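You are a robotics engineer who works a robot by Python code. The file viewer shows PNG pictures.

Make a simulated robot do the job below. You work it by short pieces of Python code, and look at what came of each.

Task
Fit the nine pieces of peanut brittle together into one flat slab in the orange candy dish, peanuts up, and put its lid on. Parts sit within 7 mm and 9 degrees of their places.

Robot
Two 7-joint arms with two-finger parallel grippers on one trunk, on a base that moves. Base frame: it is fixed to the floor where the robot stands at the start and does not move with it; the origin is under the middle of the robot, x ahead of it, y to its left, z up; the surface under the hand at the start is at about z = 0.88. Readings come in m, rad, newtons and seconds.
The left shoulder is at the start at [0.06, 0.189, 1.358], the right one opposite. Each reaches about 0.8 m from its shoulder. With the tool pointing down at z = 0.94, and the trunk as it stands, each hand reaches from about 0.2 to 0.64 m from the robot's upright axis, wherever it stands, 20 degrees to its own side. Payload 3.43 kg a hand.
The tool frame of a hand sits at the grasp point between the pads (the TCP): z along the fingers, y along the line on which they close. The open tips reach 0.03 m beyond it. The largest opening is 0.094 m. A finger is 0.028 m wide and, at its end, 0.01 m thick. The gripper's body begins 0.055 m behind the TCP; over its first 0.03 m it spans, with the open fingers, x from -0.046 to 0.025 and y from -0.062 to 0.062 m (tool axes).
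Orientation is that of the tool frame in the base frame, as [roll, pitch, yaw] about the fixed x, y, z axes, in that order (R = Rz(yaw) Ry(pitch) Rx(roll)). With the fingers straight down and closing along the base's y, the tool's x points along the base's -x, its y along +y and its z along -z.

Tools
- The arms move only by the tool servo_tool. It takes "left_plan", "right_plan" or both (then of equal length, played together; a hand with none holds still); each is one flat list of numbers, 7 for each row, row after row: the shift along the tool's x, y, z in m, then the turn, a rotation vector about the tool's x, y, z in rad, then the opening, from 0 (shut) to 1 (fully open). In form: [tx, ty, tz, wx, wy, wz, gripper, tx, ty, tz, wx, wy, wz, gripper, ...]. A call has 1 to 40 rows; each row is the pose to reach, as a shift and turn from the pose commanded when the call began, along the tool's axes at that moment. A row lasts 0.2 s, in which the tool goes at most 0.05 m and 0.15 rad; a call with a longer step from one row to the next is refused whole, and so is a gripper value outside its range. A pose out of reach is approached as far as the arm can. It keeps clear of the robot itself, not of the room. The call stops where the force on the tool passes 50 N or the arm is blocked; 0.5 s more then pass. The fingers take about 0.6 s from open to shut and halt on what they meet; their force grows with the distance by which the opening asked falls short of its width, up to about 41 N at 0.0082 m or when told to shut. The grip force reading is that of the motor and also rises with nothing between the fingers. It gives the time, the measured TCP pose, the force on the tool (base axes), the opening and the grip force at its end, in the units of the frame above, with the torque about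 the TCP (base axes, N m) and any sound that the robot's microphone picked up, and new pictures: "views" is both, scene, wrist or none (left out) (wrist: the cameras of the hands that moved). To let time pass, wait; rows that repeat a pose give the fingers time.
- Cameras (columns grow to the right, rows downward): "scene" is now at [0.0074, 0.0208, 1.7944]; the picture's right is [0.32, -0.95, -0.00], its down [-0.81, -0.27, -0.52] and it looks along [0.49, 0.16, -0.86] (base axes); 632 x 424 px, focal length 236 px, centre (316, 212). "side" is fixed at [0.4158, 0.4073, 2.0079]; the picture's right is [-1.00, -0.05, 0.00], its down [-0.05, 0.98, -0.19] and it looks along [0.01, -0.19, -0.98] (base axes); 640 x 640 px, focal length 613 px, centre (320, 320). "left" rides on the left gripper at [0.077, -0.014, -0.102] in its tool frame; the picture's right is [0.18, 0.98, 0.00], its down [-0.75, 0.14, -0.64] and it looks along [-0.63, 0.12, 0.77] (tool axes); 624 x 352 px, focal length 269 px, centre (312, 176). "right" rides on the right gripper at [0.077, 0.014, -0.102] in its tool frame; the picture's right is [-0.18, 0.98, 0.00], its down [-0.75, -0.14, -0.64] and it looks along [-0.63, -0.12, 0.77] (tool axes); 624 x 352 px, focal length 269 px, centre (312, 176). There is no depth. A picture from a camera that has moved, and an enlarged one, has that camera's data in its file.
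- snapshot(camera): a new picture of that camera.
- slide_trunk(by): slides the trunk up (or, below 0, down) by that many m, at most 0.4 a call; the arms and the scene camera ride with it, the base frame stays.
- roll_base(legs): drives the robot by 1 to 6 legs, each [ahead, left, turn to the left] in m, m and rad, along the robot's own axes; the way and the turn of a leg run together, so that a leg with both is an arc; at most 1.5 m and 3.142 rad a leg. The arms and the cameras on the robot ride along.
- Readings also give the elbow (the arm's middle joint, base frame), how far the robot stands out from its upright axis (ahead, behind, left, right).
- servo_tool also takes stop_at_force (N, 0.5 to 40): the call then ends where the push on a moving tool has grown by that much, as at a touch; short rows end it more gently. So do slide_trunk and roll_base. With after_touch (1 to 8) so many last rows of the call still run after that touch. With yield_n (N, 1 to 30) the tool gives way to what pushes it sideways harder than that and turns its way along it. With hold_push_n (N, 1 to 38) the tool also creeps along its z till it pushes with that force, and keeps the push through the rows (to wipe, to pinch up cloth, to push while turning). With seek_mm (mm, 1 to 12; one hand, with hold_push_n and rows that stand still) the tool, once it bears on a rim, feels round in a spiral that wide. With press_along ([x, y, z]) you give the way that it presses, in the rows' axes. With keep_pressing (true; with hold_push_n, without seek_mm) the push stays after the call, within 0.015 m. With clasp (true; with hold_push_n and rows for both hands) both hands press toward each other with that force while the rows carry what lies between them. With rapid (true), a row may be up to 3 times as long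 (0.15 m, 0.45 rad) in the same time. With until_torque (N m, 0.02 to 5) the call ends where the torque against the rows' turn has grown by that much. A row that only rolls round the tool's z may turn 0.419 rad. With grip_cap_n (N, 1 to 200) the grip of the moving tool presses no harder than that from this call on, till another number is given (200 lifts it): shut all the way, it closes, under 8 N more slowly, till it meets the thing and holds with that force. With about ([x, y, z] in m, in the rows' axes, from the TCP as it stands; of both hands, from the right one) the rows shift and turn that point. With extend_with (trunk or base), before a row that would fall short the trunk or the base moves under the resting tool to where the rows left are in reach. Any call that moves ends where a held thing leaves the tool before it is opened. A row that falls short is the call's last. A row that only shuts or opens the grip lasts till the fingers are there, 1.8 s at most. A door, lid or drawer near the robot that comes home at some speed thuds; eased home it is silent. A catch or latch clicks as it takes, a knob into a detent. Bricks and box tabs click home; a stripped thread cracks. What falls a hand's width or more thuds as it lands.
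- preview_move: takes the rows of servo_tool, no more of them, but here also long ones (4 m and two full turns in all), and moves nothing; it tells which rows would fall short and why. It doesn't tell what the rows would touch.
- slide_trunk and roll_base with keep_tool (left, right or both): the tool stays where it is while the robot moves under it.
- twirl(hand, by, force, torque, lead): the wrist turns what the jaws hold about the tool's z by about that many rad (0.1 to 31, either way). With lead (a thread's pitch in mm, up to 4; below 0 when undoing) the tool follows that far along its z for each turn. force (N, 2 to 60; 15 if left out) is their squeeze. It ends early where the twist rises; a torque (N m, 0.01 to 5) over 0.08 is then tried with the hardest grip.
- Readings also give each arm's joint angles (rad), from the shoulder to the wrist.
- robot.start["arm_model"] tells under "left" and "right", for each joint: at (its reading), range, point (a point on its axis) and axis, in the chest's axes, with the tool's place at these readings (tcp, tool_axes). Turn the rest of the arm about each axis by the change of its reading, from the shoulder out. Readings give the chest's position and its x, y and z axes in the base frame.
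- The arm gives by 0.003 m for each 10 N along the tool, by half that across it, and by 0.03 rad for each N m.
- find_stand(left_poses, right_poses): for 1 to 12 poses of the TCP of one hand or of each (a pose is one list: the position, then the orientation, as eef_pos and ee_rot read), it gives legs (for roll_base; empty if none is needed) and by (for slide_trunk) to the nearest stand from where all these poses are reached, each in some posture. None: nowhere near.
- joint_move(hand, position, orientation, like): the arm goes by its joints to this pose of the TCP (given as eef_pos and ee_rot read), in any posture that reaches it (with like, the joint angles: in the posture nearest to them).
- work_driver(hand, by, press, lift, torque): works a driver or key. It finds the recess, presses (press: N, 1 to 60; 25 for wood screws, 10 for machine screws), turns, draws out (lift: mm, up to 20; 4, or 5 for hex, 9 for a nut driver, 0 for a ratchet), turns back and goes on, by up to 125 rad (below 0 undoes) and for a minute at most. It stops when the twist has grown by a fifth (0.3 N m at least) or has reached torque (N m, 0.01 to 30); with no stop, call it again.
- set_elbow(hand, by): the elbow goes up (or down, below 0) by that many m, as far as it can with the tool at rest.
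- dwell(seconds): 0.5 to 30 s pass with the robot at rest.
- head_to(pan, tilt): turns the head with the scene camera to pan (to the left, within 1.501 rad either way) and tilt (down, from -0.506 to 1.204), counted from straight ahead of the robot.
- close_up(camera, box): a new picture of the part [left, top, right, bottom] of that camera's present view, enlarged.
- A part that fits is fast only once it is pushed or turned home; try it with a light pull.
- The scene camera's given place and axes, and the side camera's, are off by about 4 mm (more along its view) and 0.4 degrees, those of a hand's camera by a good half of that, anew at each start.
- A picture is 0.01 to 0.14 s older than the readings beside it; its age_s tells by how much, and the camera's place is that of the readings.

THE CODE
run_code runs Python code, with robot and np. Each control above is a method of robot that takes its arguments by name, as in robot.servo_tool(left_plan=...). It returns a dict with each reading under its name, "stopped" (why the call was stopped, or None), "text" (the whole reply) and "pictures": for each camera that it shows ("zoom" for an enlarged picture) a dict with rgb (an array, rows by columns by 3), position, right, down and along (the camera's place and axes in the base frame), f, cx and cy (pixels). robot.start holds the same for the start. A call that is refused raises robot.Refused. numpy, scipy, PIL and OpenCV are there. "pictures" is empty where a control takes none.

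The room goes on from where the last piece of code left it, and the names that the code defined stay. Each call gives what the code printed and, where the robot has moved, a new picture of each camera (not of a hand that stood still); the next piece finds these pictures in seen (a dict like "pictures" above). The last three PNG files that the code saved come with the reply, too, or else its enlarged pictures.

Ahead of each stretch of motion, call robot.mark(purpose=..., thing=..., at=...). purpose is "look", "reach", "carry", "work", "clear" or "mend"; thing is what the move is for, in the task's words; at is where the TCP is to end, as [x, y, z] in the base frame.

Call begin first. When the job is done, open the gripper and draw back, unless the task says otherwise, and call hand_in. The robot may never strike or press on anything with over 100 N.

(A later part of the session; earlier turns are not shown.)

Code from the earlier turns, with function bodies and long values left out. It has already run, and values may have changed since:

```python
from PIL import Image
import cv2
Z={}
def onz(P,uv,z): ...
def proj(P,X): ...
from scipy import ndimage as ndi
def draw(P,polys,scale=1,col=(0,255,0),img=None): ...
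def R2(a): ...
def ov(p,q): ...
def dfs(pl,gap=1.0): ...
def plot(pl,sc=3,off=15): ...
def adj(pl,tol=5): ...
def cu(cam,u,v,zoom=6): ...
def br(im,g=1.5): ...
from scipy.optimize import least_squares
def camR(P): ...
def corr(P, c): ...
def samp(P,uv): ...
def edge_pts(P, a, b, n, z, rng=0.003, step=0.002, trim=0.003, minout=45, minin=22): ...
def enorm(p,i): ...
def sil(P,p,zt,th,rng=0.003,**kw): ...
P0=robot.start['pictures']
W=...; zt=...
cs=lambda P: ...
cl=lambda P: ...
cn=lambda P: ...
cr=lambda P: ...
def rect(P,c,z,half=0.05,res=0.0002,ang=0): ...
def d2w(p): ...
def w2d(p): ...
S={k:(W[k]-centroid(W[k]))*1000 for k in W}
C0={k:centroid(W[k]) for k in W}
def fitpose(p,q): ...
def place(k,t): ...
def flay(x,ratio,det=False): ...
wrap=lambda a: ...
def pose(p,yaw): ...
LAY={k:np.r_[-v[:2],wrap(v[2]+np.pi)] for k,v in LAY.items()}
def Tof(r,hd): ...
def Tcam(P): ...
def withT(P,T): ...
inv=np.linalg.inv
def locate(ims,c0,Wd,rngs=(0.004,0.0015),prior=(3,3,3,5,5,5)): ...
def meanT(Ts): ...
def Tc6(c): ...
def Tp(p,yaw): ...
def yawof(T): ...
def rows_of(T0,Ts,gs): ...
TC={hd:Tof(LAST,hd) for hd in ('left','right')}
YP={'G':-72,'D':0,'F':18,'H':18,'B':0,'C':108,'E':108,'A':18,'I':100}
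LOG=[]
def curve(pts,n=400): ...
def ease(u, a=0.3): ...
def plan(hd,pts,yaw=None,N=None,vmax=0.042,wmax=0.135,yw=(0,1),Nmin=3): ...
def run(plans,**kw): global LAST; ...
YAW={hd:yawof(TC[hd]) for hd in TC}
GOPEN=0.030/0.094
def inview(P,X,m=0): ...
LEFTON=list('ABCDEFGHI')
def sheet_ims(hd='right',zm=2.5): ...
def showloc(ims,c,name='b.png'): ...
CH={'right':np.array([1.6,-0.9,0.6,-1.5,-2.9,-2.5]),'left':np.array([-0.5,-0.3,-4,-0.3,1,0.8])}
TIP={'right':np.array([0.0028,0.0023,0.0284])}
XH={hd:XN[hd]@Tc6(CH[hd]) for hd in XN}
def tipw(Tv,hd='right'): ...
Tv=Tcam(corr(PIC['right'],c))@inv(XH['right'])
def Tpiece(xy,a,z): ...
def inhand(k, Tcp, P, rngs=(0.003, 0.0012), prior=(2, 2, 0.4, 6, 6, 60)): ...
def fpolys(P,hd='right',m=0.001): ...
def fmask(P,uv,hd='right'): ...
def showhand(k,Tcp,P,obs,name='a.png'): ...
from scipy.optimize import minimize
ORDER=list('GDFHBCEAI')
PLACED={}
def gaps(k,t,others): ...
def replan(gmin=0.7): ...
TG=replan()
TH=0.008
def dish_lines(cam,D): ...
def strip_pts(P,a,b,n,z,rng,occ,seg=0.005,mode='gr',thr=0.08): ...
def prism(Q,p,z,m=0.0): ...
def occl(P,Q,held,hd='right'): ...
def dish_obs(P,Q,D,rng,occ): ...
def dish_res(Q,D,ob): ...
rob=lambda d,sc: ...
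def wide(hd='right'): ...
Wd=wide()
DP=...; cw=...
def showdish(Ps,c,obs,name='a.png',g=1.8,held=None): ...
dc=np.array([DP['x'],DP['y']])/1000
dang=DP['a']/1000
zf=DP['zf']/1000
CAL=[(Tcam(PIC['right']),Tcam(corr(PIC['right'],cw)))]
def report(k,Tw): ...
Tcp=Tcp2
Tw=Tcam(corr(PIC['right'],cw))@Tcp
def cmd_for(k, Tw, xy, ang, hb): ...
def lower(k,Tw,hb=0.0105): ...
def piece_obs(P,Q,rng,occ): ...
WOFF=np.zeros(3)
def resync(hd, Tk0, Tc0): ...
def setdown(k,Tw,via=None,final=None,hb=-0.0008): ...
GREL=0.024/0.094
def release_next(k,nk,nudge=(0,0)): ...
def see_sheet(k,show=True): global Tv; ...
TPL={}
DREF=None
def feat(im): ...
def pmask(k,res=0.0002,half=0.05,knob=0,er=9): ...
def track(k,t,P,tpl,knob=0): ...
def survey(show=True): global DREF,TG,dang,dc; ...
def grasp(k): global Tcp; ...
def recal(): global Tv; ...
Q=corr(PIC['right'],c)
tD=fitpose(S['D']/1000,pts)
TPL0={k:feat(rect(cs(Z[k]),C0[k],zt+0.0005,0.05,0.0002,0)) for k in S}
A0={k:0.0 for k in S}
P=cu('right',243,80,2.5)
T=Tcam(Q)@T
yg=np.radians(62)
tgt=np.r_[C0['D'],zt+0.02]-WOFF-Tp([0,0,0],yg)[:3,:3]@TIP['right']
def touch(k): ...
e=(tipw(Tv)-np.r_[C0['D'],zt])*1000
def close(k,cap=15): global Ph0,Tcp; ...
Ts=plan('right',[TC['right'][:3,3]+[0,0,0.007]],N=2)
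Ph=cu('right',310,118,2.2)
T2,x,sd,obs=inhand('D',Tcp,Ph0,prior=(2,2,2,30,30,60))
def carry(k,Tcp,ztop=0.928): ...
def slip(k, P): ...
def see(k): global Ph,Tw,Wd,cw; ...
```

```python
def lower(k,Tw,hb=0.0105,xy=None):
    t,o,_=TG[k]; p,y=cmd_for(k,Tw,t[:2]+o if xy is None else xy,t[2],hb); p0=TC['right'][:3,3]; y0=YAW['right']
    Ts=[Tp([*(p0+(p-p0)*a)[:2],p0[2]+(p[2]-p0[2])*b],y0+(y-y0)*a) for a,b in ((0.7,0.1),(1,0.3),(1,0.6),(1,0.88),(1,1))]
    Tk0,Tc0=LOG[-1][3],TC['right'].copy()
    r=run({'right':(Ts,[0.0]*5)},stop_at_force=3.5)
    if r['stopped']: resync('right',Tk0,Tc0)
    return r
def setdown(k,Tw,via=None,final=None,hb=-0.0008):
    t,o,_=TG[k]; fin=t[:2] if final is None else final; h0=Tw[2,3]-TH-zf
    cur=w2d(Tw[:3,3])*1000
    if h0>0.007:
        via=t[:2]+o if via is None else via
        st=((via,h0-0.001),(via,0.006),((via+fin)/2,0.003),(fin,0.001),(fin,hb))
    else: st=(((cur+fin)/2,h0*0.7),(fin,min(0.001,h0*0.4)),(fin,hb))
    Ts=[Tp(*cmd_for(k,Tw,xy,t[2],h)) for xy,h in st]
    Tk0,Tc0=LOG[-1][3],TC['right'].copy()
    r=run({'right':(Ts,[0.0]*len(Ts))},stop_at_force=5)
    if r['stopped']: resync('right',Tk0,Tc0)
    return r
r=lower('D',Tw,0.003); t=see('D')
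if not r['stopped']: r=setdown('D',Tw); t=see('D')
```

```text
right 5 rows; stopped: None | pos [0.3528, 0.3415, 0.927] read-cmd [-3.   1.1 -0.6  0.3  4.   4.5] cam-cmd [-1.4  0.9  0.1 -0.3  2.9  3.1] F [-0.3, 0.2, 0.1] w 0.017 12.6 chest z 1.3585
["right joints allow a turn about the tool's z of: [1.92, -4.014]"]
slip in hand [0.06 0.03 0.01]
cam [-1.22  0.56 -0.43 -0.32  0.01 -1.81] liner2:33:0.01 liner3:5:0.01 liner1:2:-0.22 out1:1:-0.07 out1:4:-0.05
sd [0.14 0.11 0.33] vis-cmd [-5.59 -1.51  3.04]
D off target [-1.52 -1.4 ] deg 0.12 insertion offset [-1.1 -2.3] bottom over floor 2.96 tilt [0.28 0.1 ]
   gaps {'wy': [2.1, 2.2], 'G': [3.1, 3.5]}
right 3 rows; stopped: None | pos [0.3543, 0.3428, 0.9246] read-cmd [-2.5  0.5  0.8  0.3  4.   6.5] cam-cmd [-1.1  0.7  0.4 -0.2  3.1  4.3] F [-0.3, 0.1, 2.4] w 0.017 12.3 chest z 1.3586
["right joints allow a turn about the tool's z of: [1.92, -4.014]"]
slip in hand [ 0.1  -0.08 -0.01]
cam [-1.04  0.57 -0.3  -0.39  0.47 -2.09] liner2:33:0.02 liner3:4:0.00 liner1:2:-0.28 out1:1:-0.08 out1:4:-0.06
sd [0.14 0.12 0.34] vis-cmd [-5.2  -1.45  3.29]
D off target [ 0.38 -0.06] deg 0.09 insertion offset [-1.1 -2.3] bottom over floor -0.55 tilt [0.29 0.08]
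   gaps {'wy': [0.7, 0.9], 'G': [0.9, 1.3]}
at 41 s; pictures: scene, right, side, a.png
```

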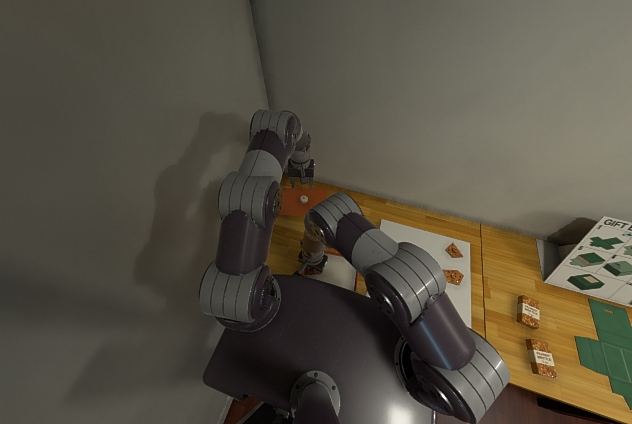

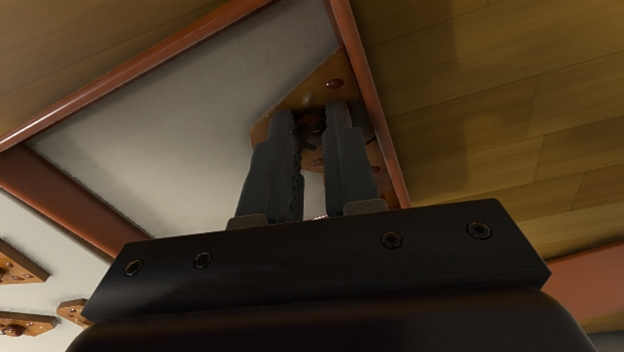

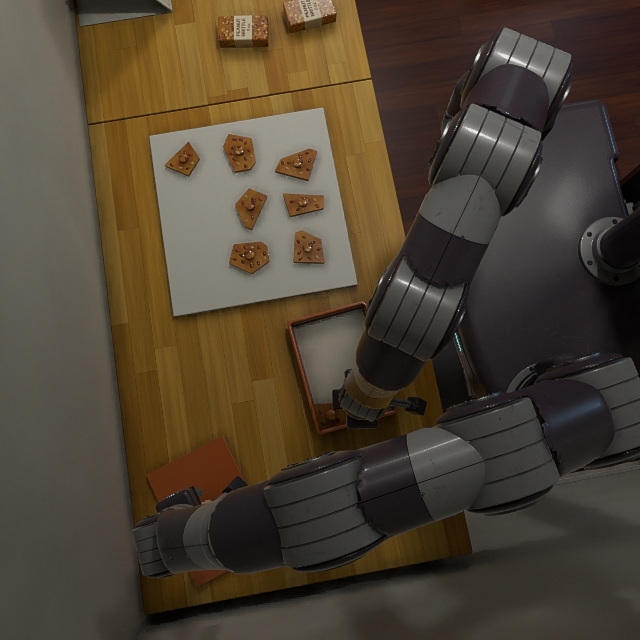

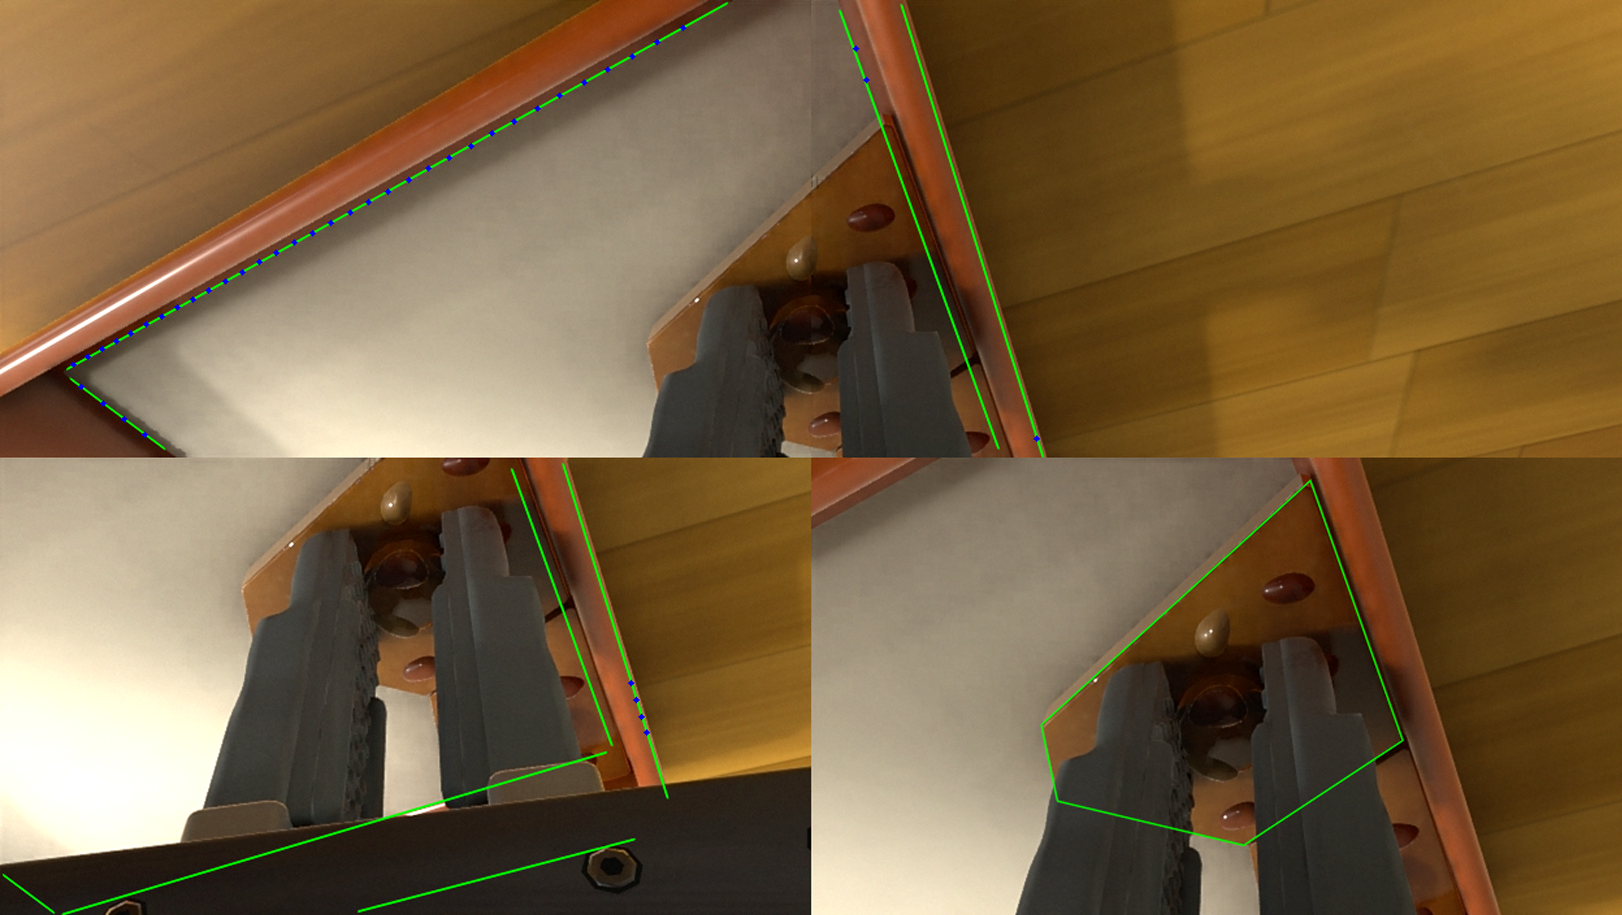

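```python
def release_next(k,nk,nudge=(0,0)):
    t=np.r_[w2d(Tw[:3,3])*1000,np.arctan2(Tw[1,0],Tw[0,0])-dang]; t[2]=LAY[k][2]+wrap(t[2]-LAY[k][2])
    PLACED[k]=t+[nudge[0],nudge[1],0]
    T0=TC['right'].copy(); T0[:2,3]+=R2(dang)@np.array(nudge)/1000
    if np.any(nudge): run({'right':([T0.copy()],[0.0])})
    robot.mark(purpose='clear',thing='piece of peanut brittle set in the candy dish',at=[float(T0[0,3]),float(T0[1,3]),0.97])
    T0[2,3]+=0.001
    r=run({'right':([T0.copy()],[GREL])})
    if r['right_width']<0.021: print('not open'); return None
    if nk is None: return r
    p0=TC['right'][:3,3]; yg=np.radians(YP[nk])-wrap(LAY[nk][2]+dang)
    tgt=np.r_[C0[nk],zt+0.020]-WOFF-Tp([0,0,0],yg)[:3,:3]@TIP['right']
    u=(tgt-p0)[:2]; u/=np.linalg.norm(u)
    Ts=plan('right',[[*p0[:2],0.968],[*(p0[:2]+0.03*u),0.982],[*(tgt[:2]-0.04*u),0.982],[*tgt[:2],0.97],tgt],yg,yw=(0.15,0.97))
    gs=[GREL if i<3 else GOPEN for i in range(len(Ts))]
    pv=robot.preview_move(right_plan=rows_of(TC['right'],Ts,gs))['text']
    if not pv.startswith('every'): print(pv); return None
    robot.mark(purpose='reach',thing='nut knob of the next piece of peanut brittle',at=[float(tgt[0]),float(tgt[1]),0.930])
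    return run({'right':(Ts,gs)})
def survey(show=True):
    global dc,dang,DREF,TG
    P=cs(robot.close_up(camera='side',box=[272,297,412,437])['pictures']['zoom'])
    F=ndi.gaussian_filter(P['rgb'][...,1]/(P['rgb'][...,0]+3.0),1.0)
    def f(x):
        uv=proj(P,np.c_[DREF[0]@R2(dang+x[2]/100).T+dc+x[:2]/1000,np.full(len(DREF[0]),0.9115)])
        return ndi.map_coordinates(F,[uv[:,1]-.5,uv[:,0]-.5],order=1)-DREF[1]
    x=least_squares(f,np.full(3,1e-3),loss='soft_l1',f_scale=0.03).x
    dc=dc+x[:2]/1000; dang+=x[2]/100; DP.update(x=dc[0]*1000,y=dc[1]*1000,a=dang*1000)
    print('dish moved since start',((dc-DREF[2])*1000).round(2),round(np.degrees(dang-DREF[3]),2))
    for k in PLACED:
        t=PLACED[k]; u,v=proj(cs(P0['side']),np.r_[d2w(t[:2]/1000),zf+TH]); Q=cs(cu('side',u,v,9))
        if k in TPL: t1=track(k,t,Q,TPL[k])
        else:
            tt=track(k,t,Q,TPL0[k],knob=0.015)
            ob=[o for o in piece_obs(Q,Q,0.002,[]) if o[0][0]==k]
            def f(x):
                p=d2w(place(k,x)/1000); r=[]
                for (m,i),a,n,z,uv in ob:
                    a,b,n=enorm(p,i); d=(onz(Q,uv,z)[:,:2]-a)@n*1000; r.append(rob(d,0.4)/0.15*np.sqrt(2/max(len(d),5)))
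                return np.concatenate(r+[(x-tt)/[0.2,0.2,0.005]])
            t1=least_squares(f,tt).x; print(' texture',((tt-t)*[1,1,57.3]).round(2))
            TPL[k]=feat(rect(Q,d2w(t1[:2]/1000),zf+TH,0.05,0.0002,dang+t1[2]))
        PLACED[k]=t1
        print(' ',k,'change',((t1-t)*[1,1,57.3]).round(2),'off even layout',((t1-LAY[k])*[1,1,57.3]).round(2))
    k=list(PLACED)[-1]; print('  gaps',k,{a:b.round(1).tolist() for a,b in gaps(k,PLACED[k],PLACED).items()})
    if len(PLACED)<9:
        TG=replan(); print('  plan',{k:round(float(TG[k][2]),2) for k in TG})
    if show: Image.fromarray(draw(dict(P,rgb=br(P['rgb'],2)),[proj(P,np.c_[d2w(place(k,t)/1000),np.full(len(S[k]),zf+TH)]) for k,t in PLACED.items()][-1:],1.5)).save('c.png')
if release_next('D','F'): see_sheet('F',False); survey()
```

```text
right 1 rows; stopped: None | pos [0.3544, 0.3423, 0.9238] read-cmd [-2.4  0.  -1.   0.2  6.  -1.5] cam-cmd [-1.7 -0.3 -1.  -0.7  3.4 -3.9] F [-0.3, 0.0, -0.1] w 0.0238 0.0 chest z 1.3585
["right joints allow a turn about the tool's z of: [1.92, -4.014]"]
right 17 rows; stopped: None | pos [0.4721, -0.031, 0.9491] read-cmd [-1.2 -1.3 -1.4  3.   1.5 -1. ] cam-cmd [-0.7 -1.  -0.5  1.   1.3 -2. ] F [0.8, 0.0, 1.0] w 0.03 0.1 chest z 1.3589
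["right joints allow a turn about the tool's z of: [4.538, -4.189]"]
['B', 'C', 'E', 'F', 'I'] [-1.26  0.98  0.8  -1.84  1.31 -1.16] 26.5 tip-knob [ 0.68  0.28 19.66] vis-cmd [-3.45 -0.91  1.89]
dish moved since start [0.02 0.04] -0.0
  G change [-0.02  0.   -0.02] off even layout [ 0.52  0.33 -0.5 ]
 texture [ 0.49 -0.53  0.06]
  D change [ 0.46 -0.59  0.05] off even layout [ 1.33 -0.23  0.14]
  gaps D {'wy': [1.3, 1.5], 'G': [0.6, 1.0]}
  plan {'F': 2.18, 'H': 1.64, 'B': 1.48, 'C': 1.63, 'E': 1.17, 'A': 1.17, 'I': 1.31}
at 45 s; pictures: scene, right, side, c.png
```

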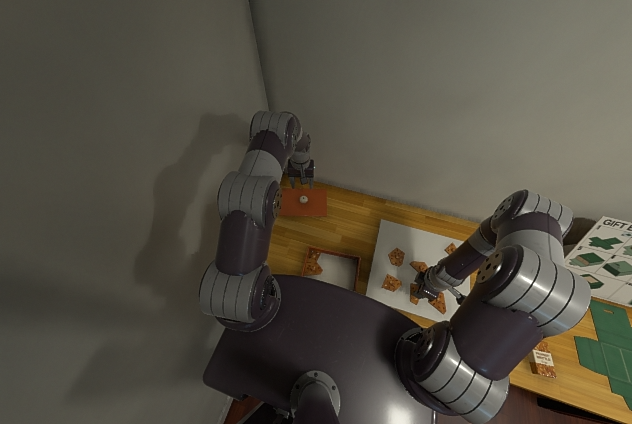

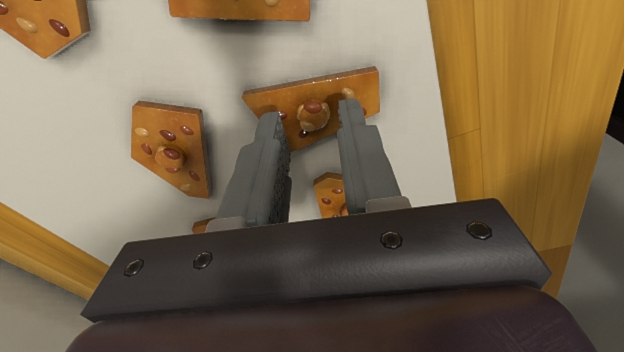

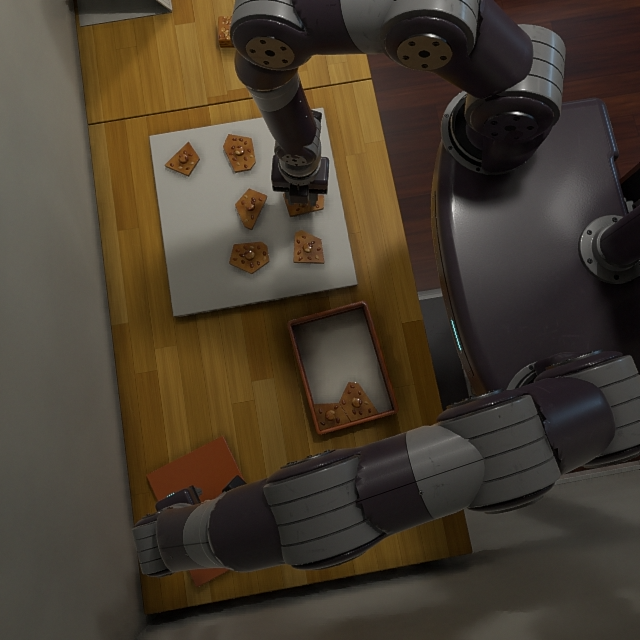

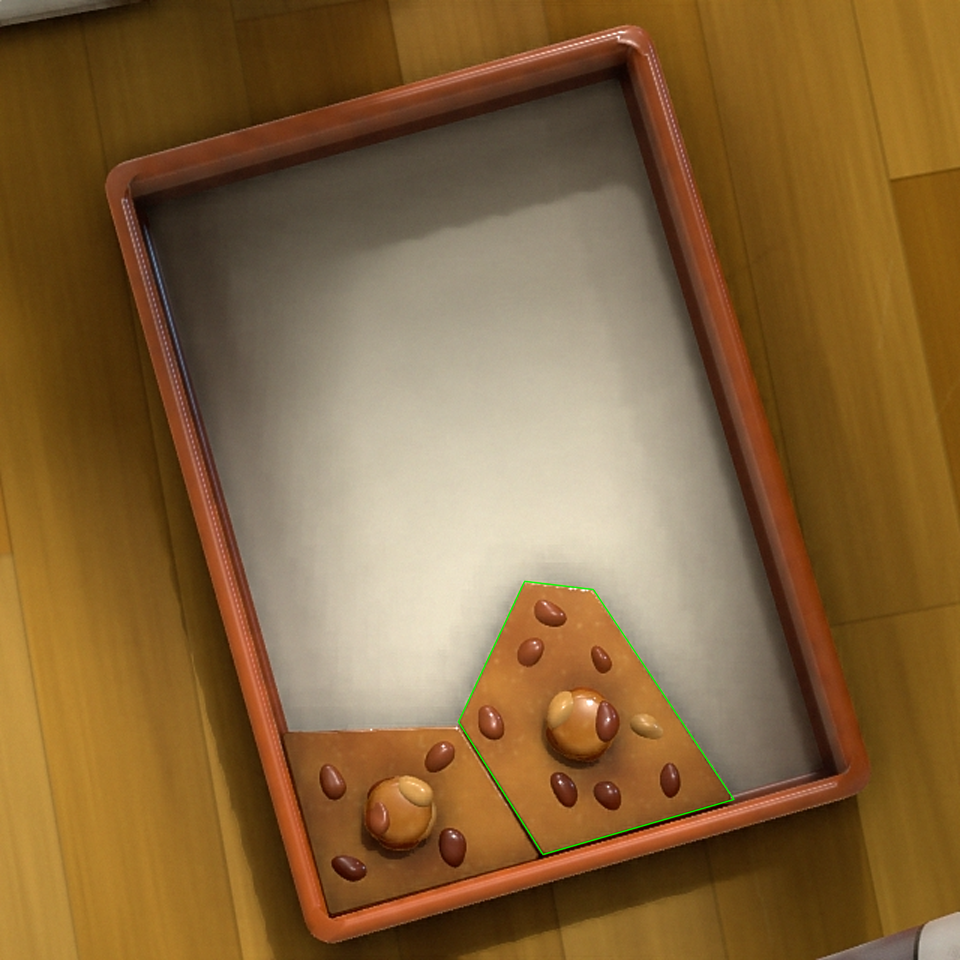

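```python
replan.__defaults__=(0.45,); TG=replan(); print({k:round(float(TG[k][2]),2) for k in TG})
def release_next(k,nk,nudge=(0,0)):
    t=np.r_[w2d(Tw[:3,3])*1000,np.arctan2(Tw[1,0],Tw[0,0])-dang]; t[2]=LAY[k][2]+wrap(t[2]-LAY[k][2])
    PLACED[k]=t+[nudge[0],nudge[1],0]
    T0=TC['right'].copy(); T0[:2,3]+=R2(dang)@np.array(nudge)/1000
    if np.any(nudge): run({'right':([T0.copy()],[0.0])})
    robot.mark(purpose='clear',thing='piece of peanut brittle set in the candy dish',at=[float(T0[0,3]),float(T0[1,3]),0.97])
    r=run({'right':([T0.copy()],[GREL])})
    if r['right_width']<0.021: print('not open'); return None
    if nk is None: return r
    p0=TC['right'][:3,3]; yg=np.radians(YP[nk])-wrap(LAY[nk][2]+dang)
    tgt=np.r_[C0[nk],zt+0.020]-WOFF-Tp([0,0,0],yg)[:3,:3]@TIP['right']
    u=(tgt-p0)[:2]; u/=np.linalg.norm(u)
    Ts=plan('right',[[*p0[:2],0.968],[*(p0[:2]+0.03*u),0.982],[*(tgt[:2]-0.04*u),0.982],[*tgt[:2],0.97],tgt],yg,yw=(0.15,0.97))
    gs=[GREL if i<3 else GOPEN for i in range(len(Ts))]
    pv=robot.preview_move(right_plan=rows_of(TC['right'],Ts,gs))['text']
    if not pv.startswith('every'): print(pv); return None
    robot.mark(purpose='reach',thing='nut knob of the next piece of peanut brittle',at=[float(tgt[0]),float(tgt[1]),0.930])
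    return run({'right':(Ts,gs)})
def pick(k):
    recal(); touch(k); e=(tipw(Tv)-np.r_[C0[k],zt])*1000
    if np.hypot(*e[:2])>2.2 or not -1.2<e[2]<0.7: print('check grasp'); return False
    return close(k)
if pick('F') and carry('F',Tcp): t=see('F')
```

```text
{'F': 2.27, 'H': 1.39, 'B': 1.73, 'C': 1.68, 'E': 1.29, 'A': 1.54, 'I': 1.71}
CH [ 0.99  1.11  4.5  -3.23 -3.13 -2.18] WOFF [-4.11 -1.01  2.38] TIP [-1.28  0.89 29.97] rms [0.92 0.67 0.47 1.06 1.36 0.95]
right 8 rows; stopped: stopped in row 8 (right hand): the force on the tool changed by as much as was asked; the commanded pose now lies on the row's line, as far along as the tool got | pos [0.4718, -0.0308, 0.9299] read-cmd [-0.9 -0.8  1.6  1.   1.6 -3. ] cam-cmd [-1.1 -1.   2.   2.7  1.4 -2.6] F [-0.4, -0.4, 0.2] w 0.03 0.2 chest z 1.3588
["right joints allow a turn about the tool's z of: [4.538, -1.222]", "stopped in row 8 (right hand): the force on the tool changed by as much as was asked; the commanded pose now lies on the row's line, as far along as the tool got"]
['B', 'C', 'E', 'F'] [-1.27  1.13  0.86  1.53  0.41 -0.57] 22.9 tip-knob [ 0.06  0.12 -0.03] vis-cmd [-3.33 -1.02  1.84]
right 1 rows; stopped: None | pos [0.4713, -0.0303, 0.9301] read-cmd [-1.  -0.3 -0.7  3.   1.5 -3. ] cam-cmd [-1.1 -0.6 -0.3  4.9  1.2 -3.8] F [0.1, 0.2, -0.1] w 0.0176 12.1 chest z 1.3588
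["right joints allow a turn about the tool's z of: [4.538, -1.222]"]
moved by the grip [-0.09 -0.05 -0.1  -0.15 -0.09 -6.91] [0.07 0.12 0.18 1.48 1.49 2.92]
right 17 rows; stopped: None | pos [0.3188, 0.3169, 0.9538] read-cmd [-1.6  0.9 -1.9  0.4  0.1  3.5] cam-cmd [-0.5  1.8 -1.1 -0.1 -0.3  3. ] F [-0.6, 0.3, 0.3] w 0.0176 12.2 chest z 1.3611
["right joints allow a turn about the tool's z of: [2.094, -6.283]"]
slip in hand [0.07 0.08 0.06]
cam [-2.11 -0.59  1.42  0.21  0.26 -1.28] in2:29:-0.01 out3:4:0.20 out1:13:0.03 in2:6:0.03 out1:15:0.01 in2:14:-0.02
sd [0.09 0.14 0.25] vis-cmd [-3.88 -1.28 -0.25]
F off target [ 1.95 -2.83] deg 0.24 insertion offset [ 1.82 -2.5 ] bottom over floor 27.86 tilt [0.03 0.16]
   gaps {'wy': [4.8, 4.9], 'wx': [2.2, 2.6], 'D': [2.3, 2.4]}
at 53 s; pictures: scene, right, side, b.png, a.png
```

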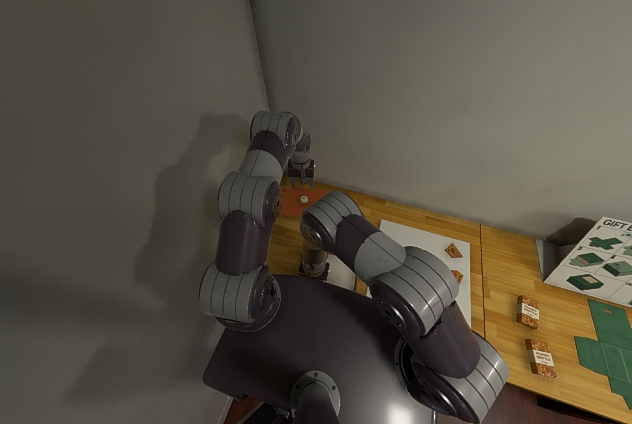

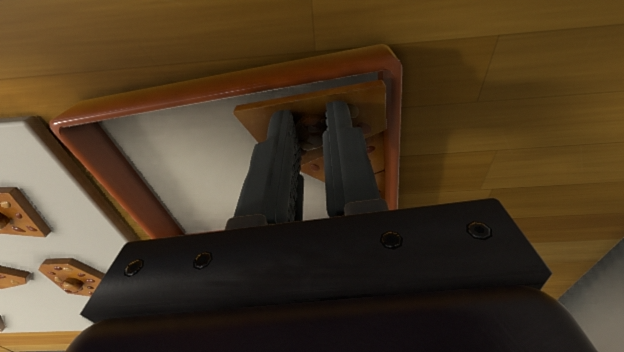

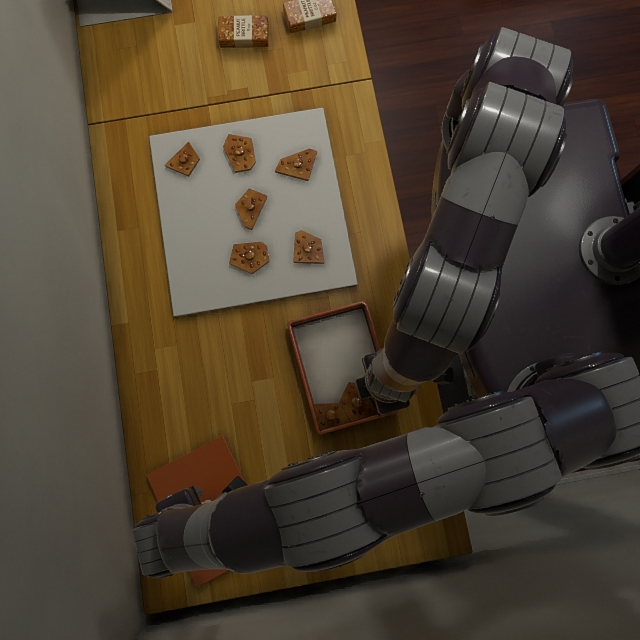

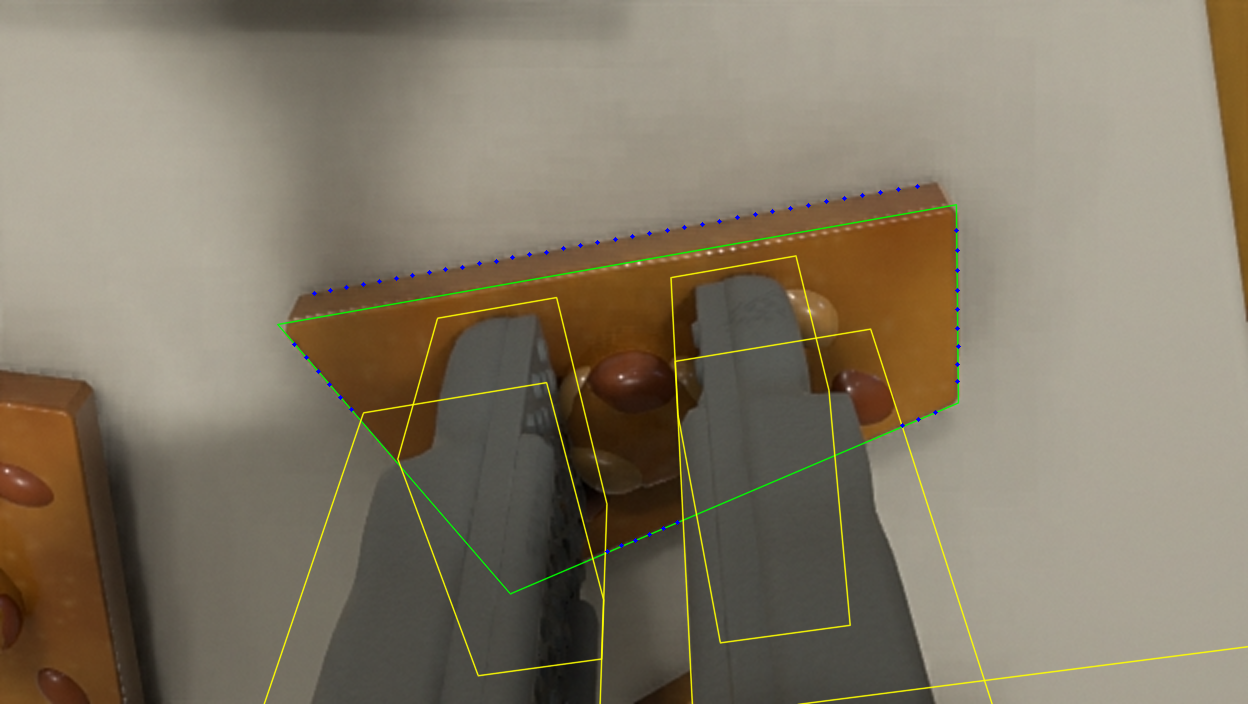

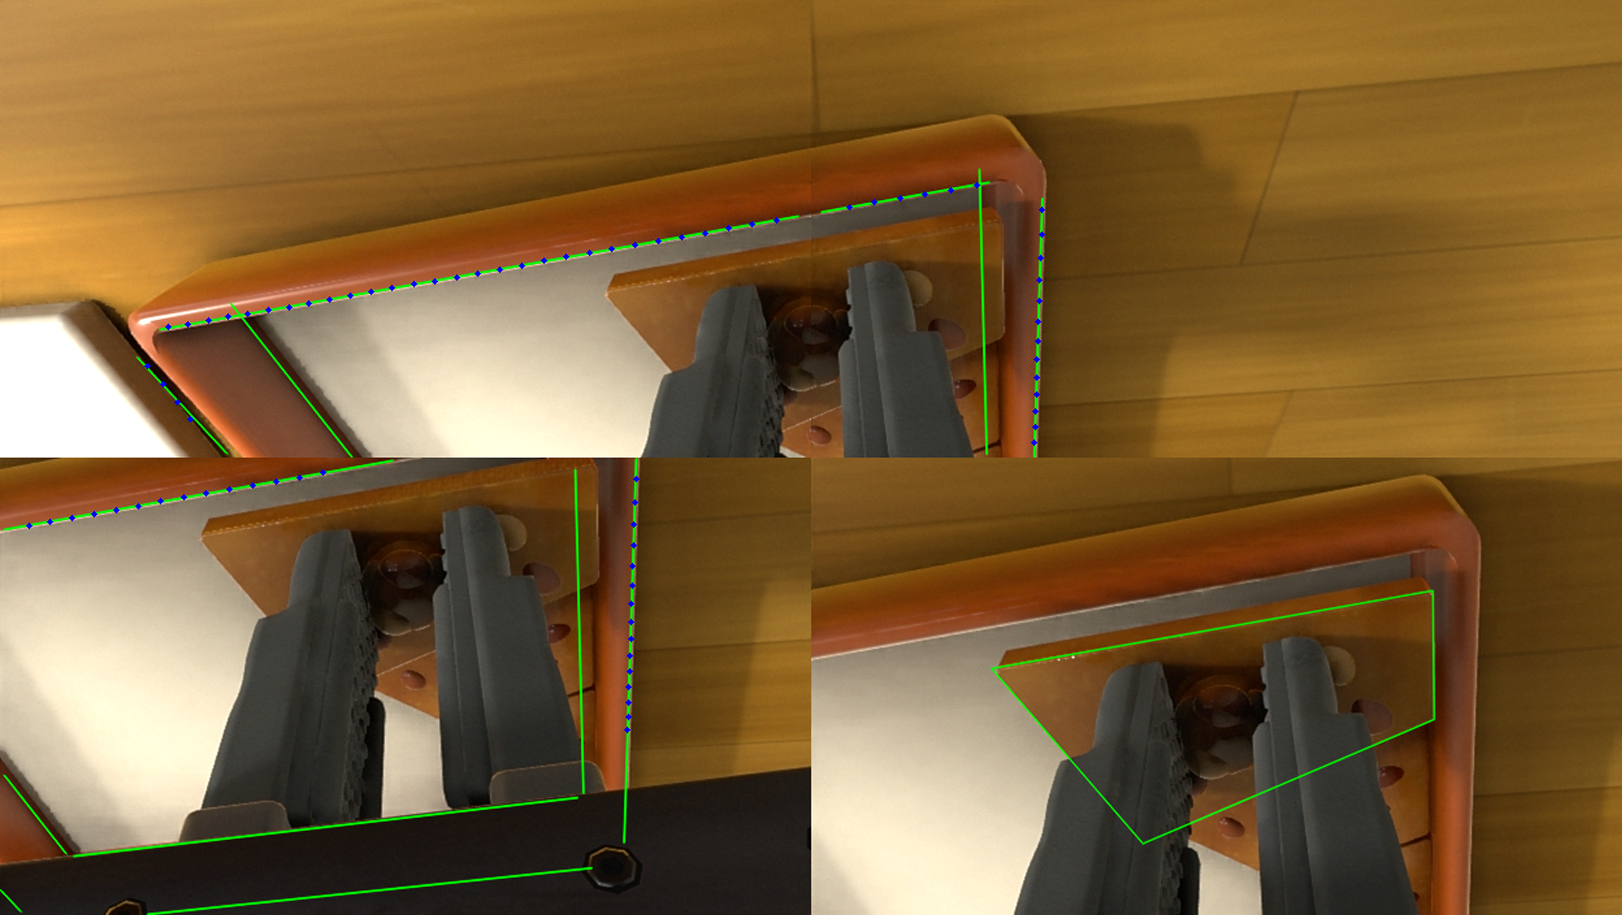

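```python
fin=LAY['F'][:2]+[0.0,0.6]; print({a:b.round(1).tolist() for a,b in gaps('F',np.r_[fin,LAY['F'][2]],PLACED).items()})
TG['F']=(np.r_[fin,LAY['F'][2]],t[:2]-fin,2.2)
r=lower('F',Tw,0.003); t=see('F')
if not r['stopped']: r=setdown('F',Tw); t=see('F')
```

```text
{'wy': [0.7, 0.7], 'wx': [1.1, 1.2], 'D': [2.4, 2.2]}
right 5 rows; stopped: None | pos [0.3202, 0.3166, 0.9302] read-cmd [-0.2  0.6 -0.6 -0.9  0.8 -0.4] cam-cmd [-0.2  0.6 -1.7 -3.8  1.8 -1.4] F [-0.8, -0.6, -1.3] w 0.0176 12.4 chest z 1.3611
["right joints allow a turn about the tool's z of: [4.887, -6.283]"]
slip in hand [0.08 0.12 0.05]
cam [-1.32  0.95 -0.63 -1.26  0.09  1.52] in2:22:0.04 liner3:5:-0.06 out3:1:-0.40 out1:9:0.01 out1:12:-0.00 in2:7:0.03 D0:2:-0.32
sd [0.13 0.12 0.21] vis-cmd [-3.73 -1.71  1.89]
F off target [ 1.29 -4.62] deg -0.38 insertion offset [ 1.28 -4.17] bottom over floor 5.14 tilt [0.08 0.27]
   gaps {'wy': [5.3, 5.2], 'wx': [2.7, 2.2], 'D': [2.7, 2.1]}
right 3 rows; stopped: None | pos [0.3174, 0.3192, 0.9241] read-cmd [-0.3 -0.8 -0.8 -2.5  2.3  0.9] cam-cmd [ 0.3 -0.7 -1.1 -1.6  1.2 -0.6] F [1.0, 1.6, 1.8] w 0.0176 12.1 chest z 1.3611
["right joints allow a turn about the tool's z of: [4.887, -6.283]"]
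slip in hand [0.08 0.11 0.05]
cam [-0.13  0.62 -0.75 -0.29 -0.41 -1.03] in2:23:0.01 liner3:4:-0.01 out1:8:-0.01 out1:10:-0.01 in2:7:0.01
sd [0.15 0.11 0.25] vis-cmd [-3.75 -1.93  2.3 ]
F off target [-0.09 -0.21] deg 0.14 insertion offset [ 1.28 -4.17] bottom over floor -0.39 tilt [0.08 0.26]
   gaps {'wy': [0.9, 0.9], 'wx': [0.9, 1.2], 'D': [2.4, 2.4]}
at 56 s; pictures: scene, right, side, a.png
```

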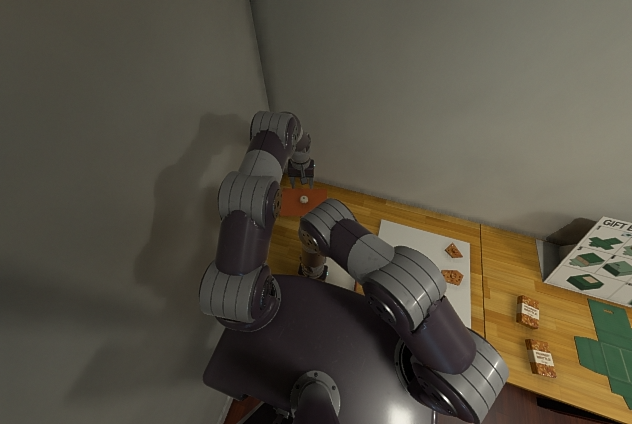

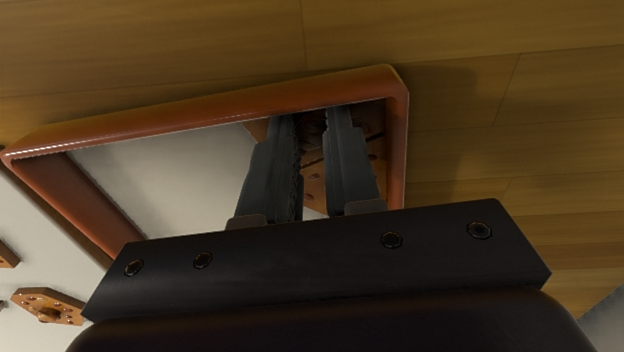

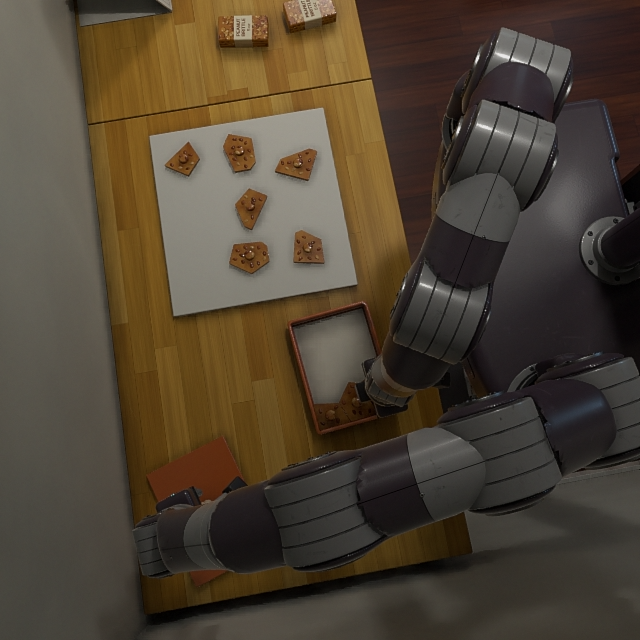

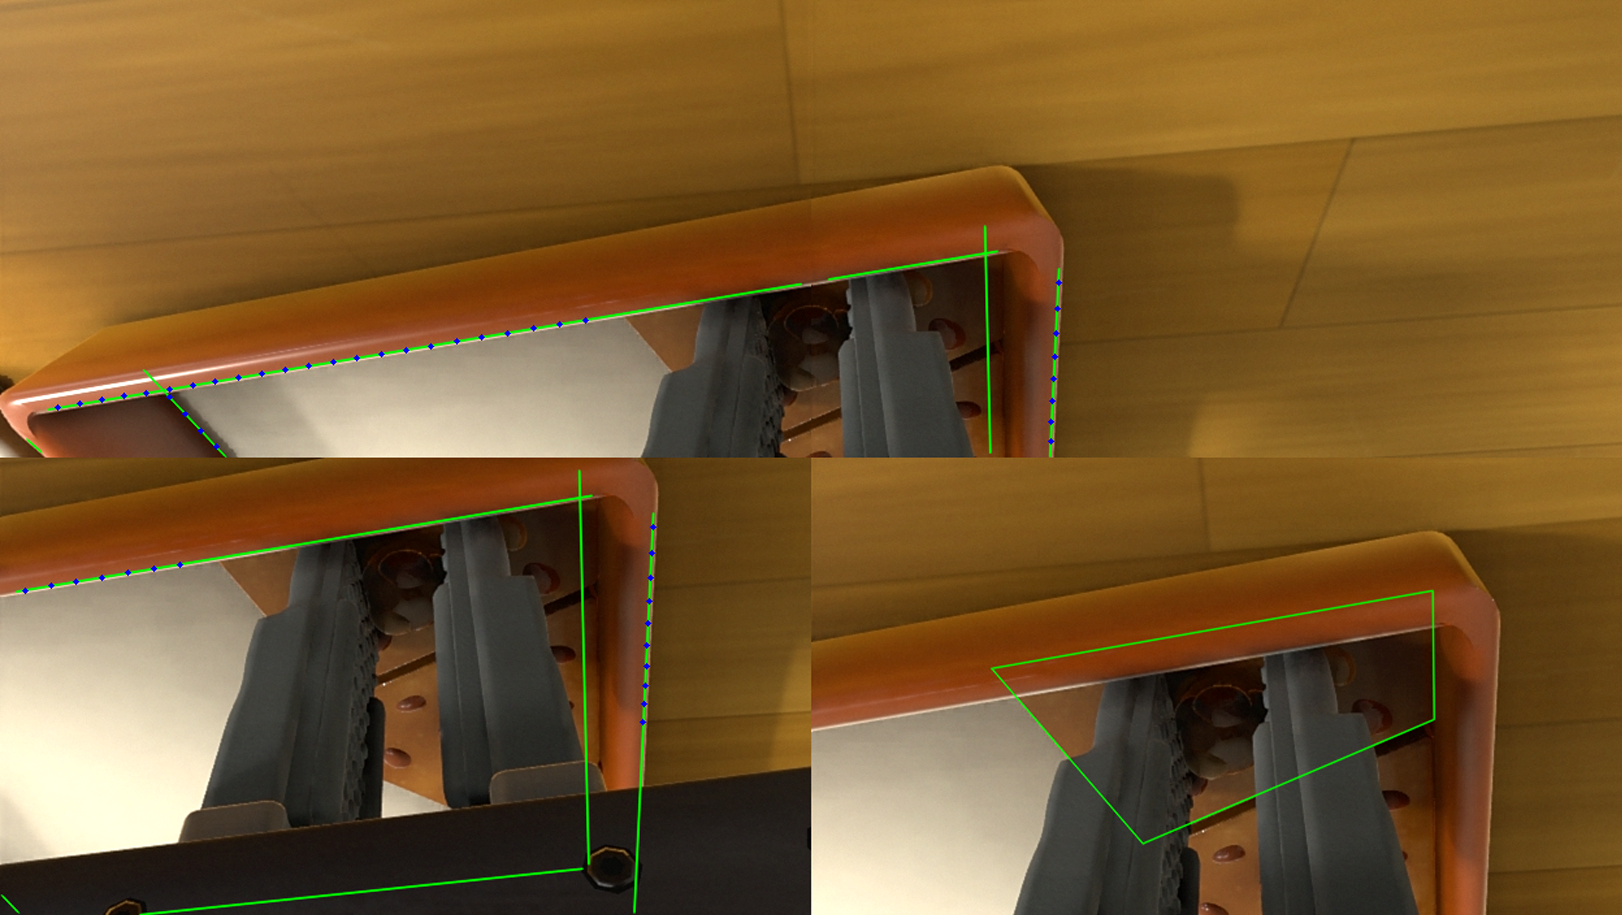

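```python
def replan(gmin=0.5):
    todo=[k for k in ORDER if k not in PLACED]; n=len(todo)
    def cons(x):
        x=x.reshape(n,5); oth=dict(PLACED); r=[]
        for k,v in zip(todo,x):
            t=LAY[k]+[v[0],v[1],0]
            r+=[np.concatenate(list(gaps(k,t,oth).values()))-gmin, np.concatenate(list(gaps(k,t+[v[2],v[3],0],oth).values()))-v[4]]
            oth[k]=t
        return np.concatenate(r)
    obj=lambda x:np.exp(-1.5*x.reshape(n,5)[:,4]).sum()*10+0.002*(x.reshape(n,5)[:,:4]**2).sum()
    s=minimize(obj,np.tile([0,0,0,0,1.],n),constraints={'type':'ineq','fun':cons},bounds=[(-4,4),(-4,4),(-6,6),(-6,6),(0,2.4)]*n,method='SLSQP')
    x=s.x.reshape(n,5)
    return {k:(LAY[k]+[v[0],v[1],0],v[2:4],v[4]) for k,v in zip(todo,x)}
YP['H']=35
if release_next('F','H'): see_sheet('H',False); survey()
for k in TG: print(k,(TG[k][0]-LAY[k])[:2].round(1),TG[k][1].round(1),round(TG[k][2],2))
```

```text
right 1 rows; stopped: None | pos [0.3173, 0.3187, 0.9241] read-cmd [-0.4 -1.3 -0.8 -2.5  2.3  0.9] cam-cmd [-0.2  0.1 -0.8 -1.7  3.  -1. ] F [-0.8, 0.0, 3.0] w 0.0243 0.1 chest z 1.3611
["right joints allow a turn about the tool's z of: [4.887, -6.283]"]
right 13 rows; stopped: None | pos [0.5644, 0.0803, 0.9507] read-cmd [-1.3  1.3  0.4 -3.6 -0.5  3.3] cam-cmd [-0.5  1.5  0.2 -4.5 -1.1  3.5] F [-0.4, 0.1, -0.1] w 0.0305 0.0 chest z 1.3567
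["right joints allow a turn about the tool's z of: [2.793, -3.142]"]
['B', 'E', 'H'] [-1.18 -0.8  -0.78  0.65  1.22  1.89] 32.1 tip-knob [-1.76  0.43 20.27] vis-cmd [-5.89 -0.51  2.65]
dish moved since start [0.02 0.2 ] 0.02
  G change [ 0.04 -0.28 -0.03] off even layout [ 0.55  0.05 -0.53]
  D change [ 0.04 -0.25 -0.02] off even layout [ 1.37 -0.48  0.13]
 texture [-0.01 -0.43 -0.7 ]
  F change [ 0.05 -0.6  -0.67] off even layout [-0.04 -0.2  -0.53]
  gaps F {'wy': [1.5, 1.3], 'wx': [1.4, 0.8], 'D': [2.9, 2.1]}
  plan {'H': 2.4, 'B': 2.3, 'C': 1.6, 'E': 1.27, 'A': 1.35, 'I': 1.52}
H [ 0.5 -0.3] [-1.9 -5.1] 2.4
B [0.4 0.8] [ 0.8 -6. ] 2.3
C [-0.4 -0.6] [1.1 1.1] 1.6
E [-0.1 -0.7] [-0.2  0.8] 1.27
A [ 0.2 -0.2] [-0.4 -0.4] 1.35
I [-0.  -0.2] [-0.  -0.2] 1.52
at 60 s; pictures: scene, right, side, c.png
```

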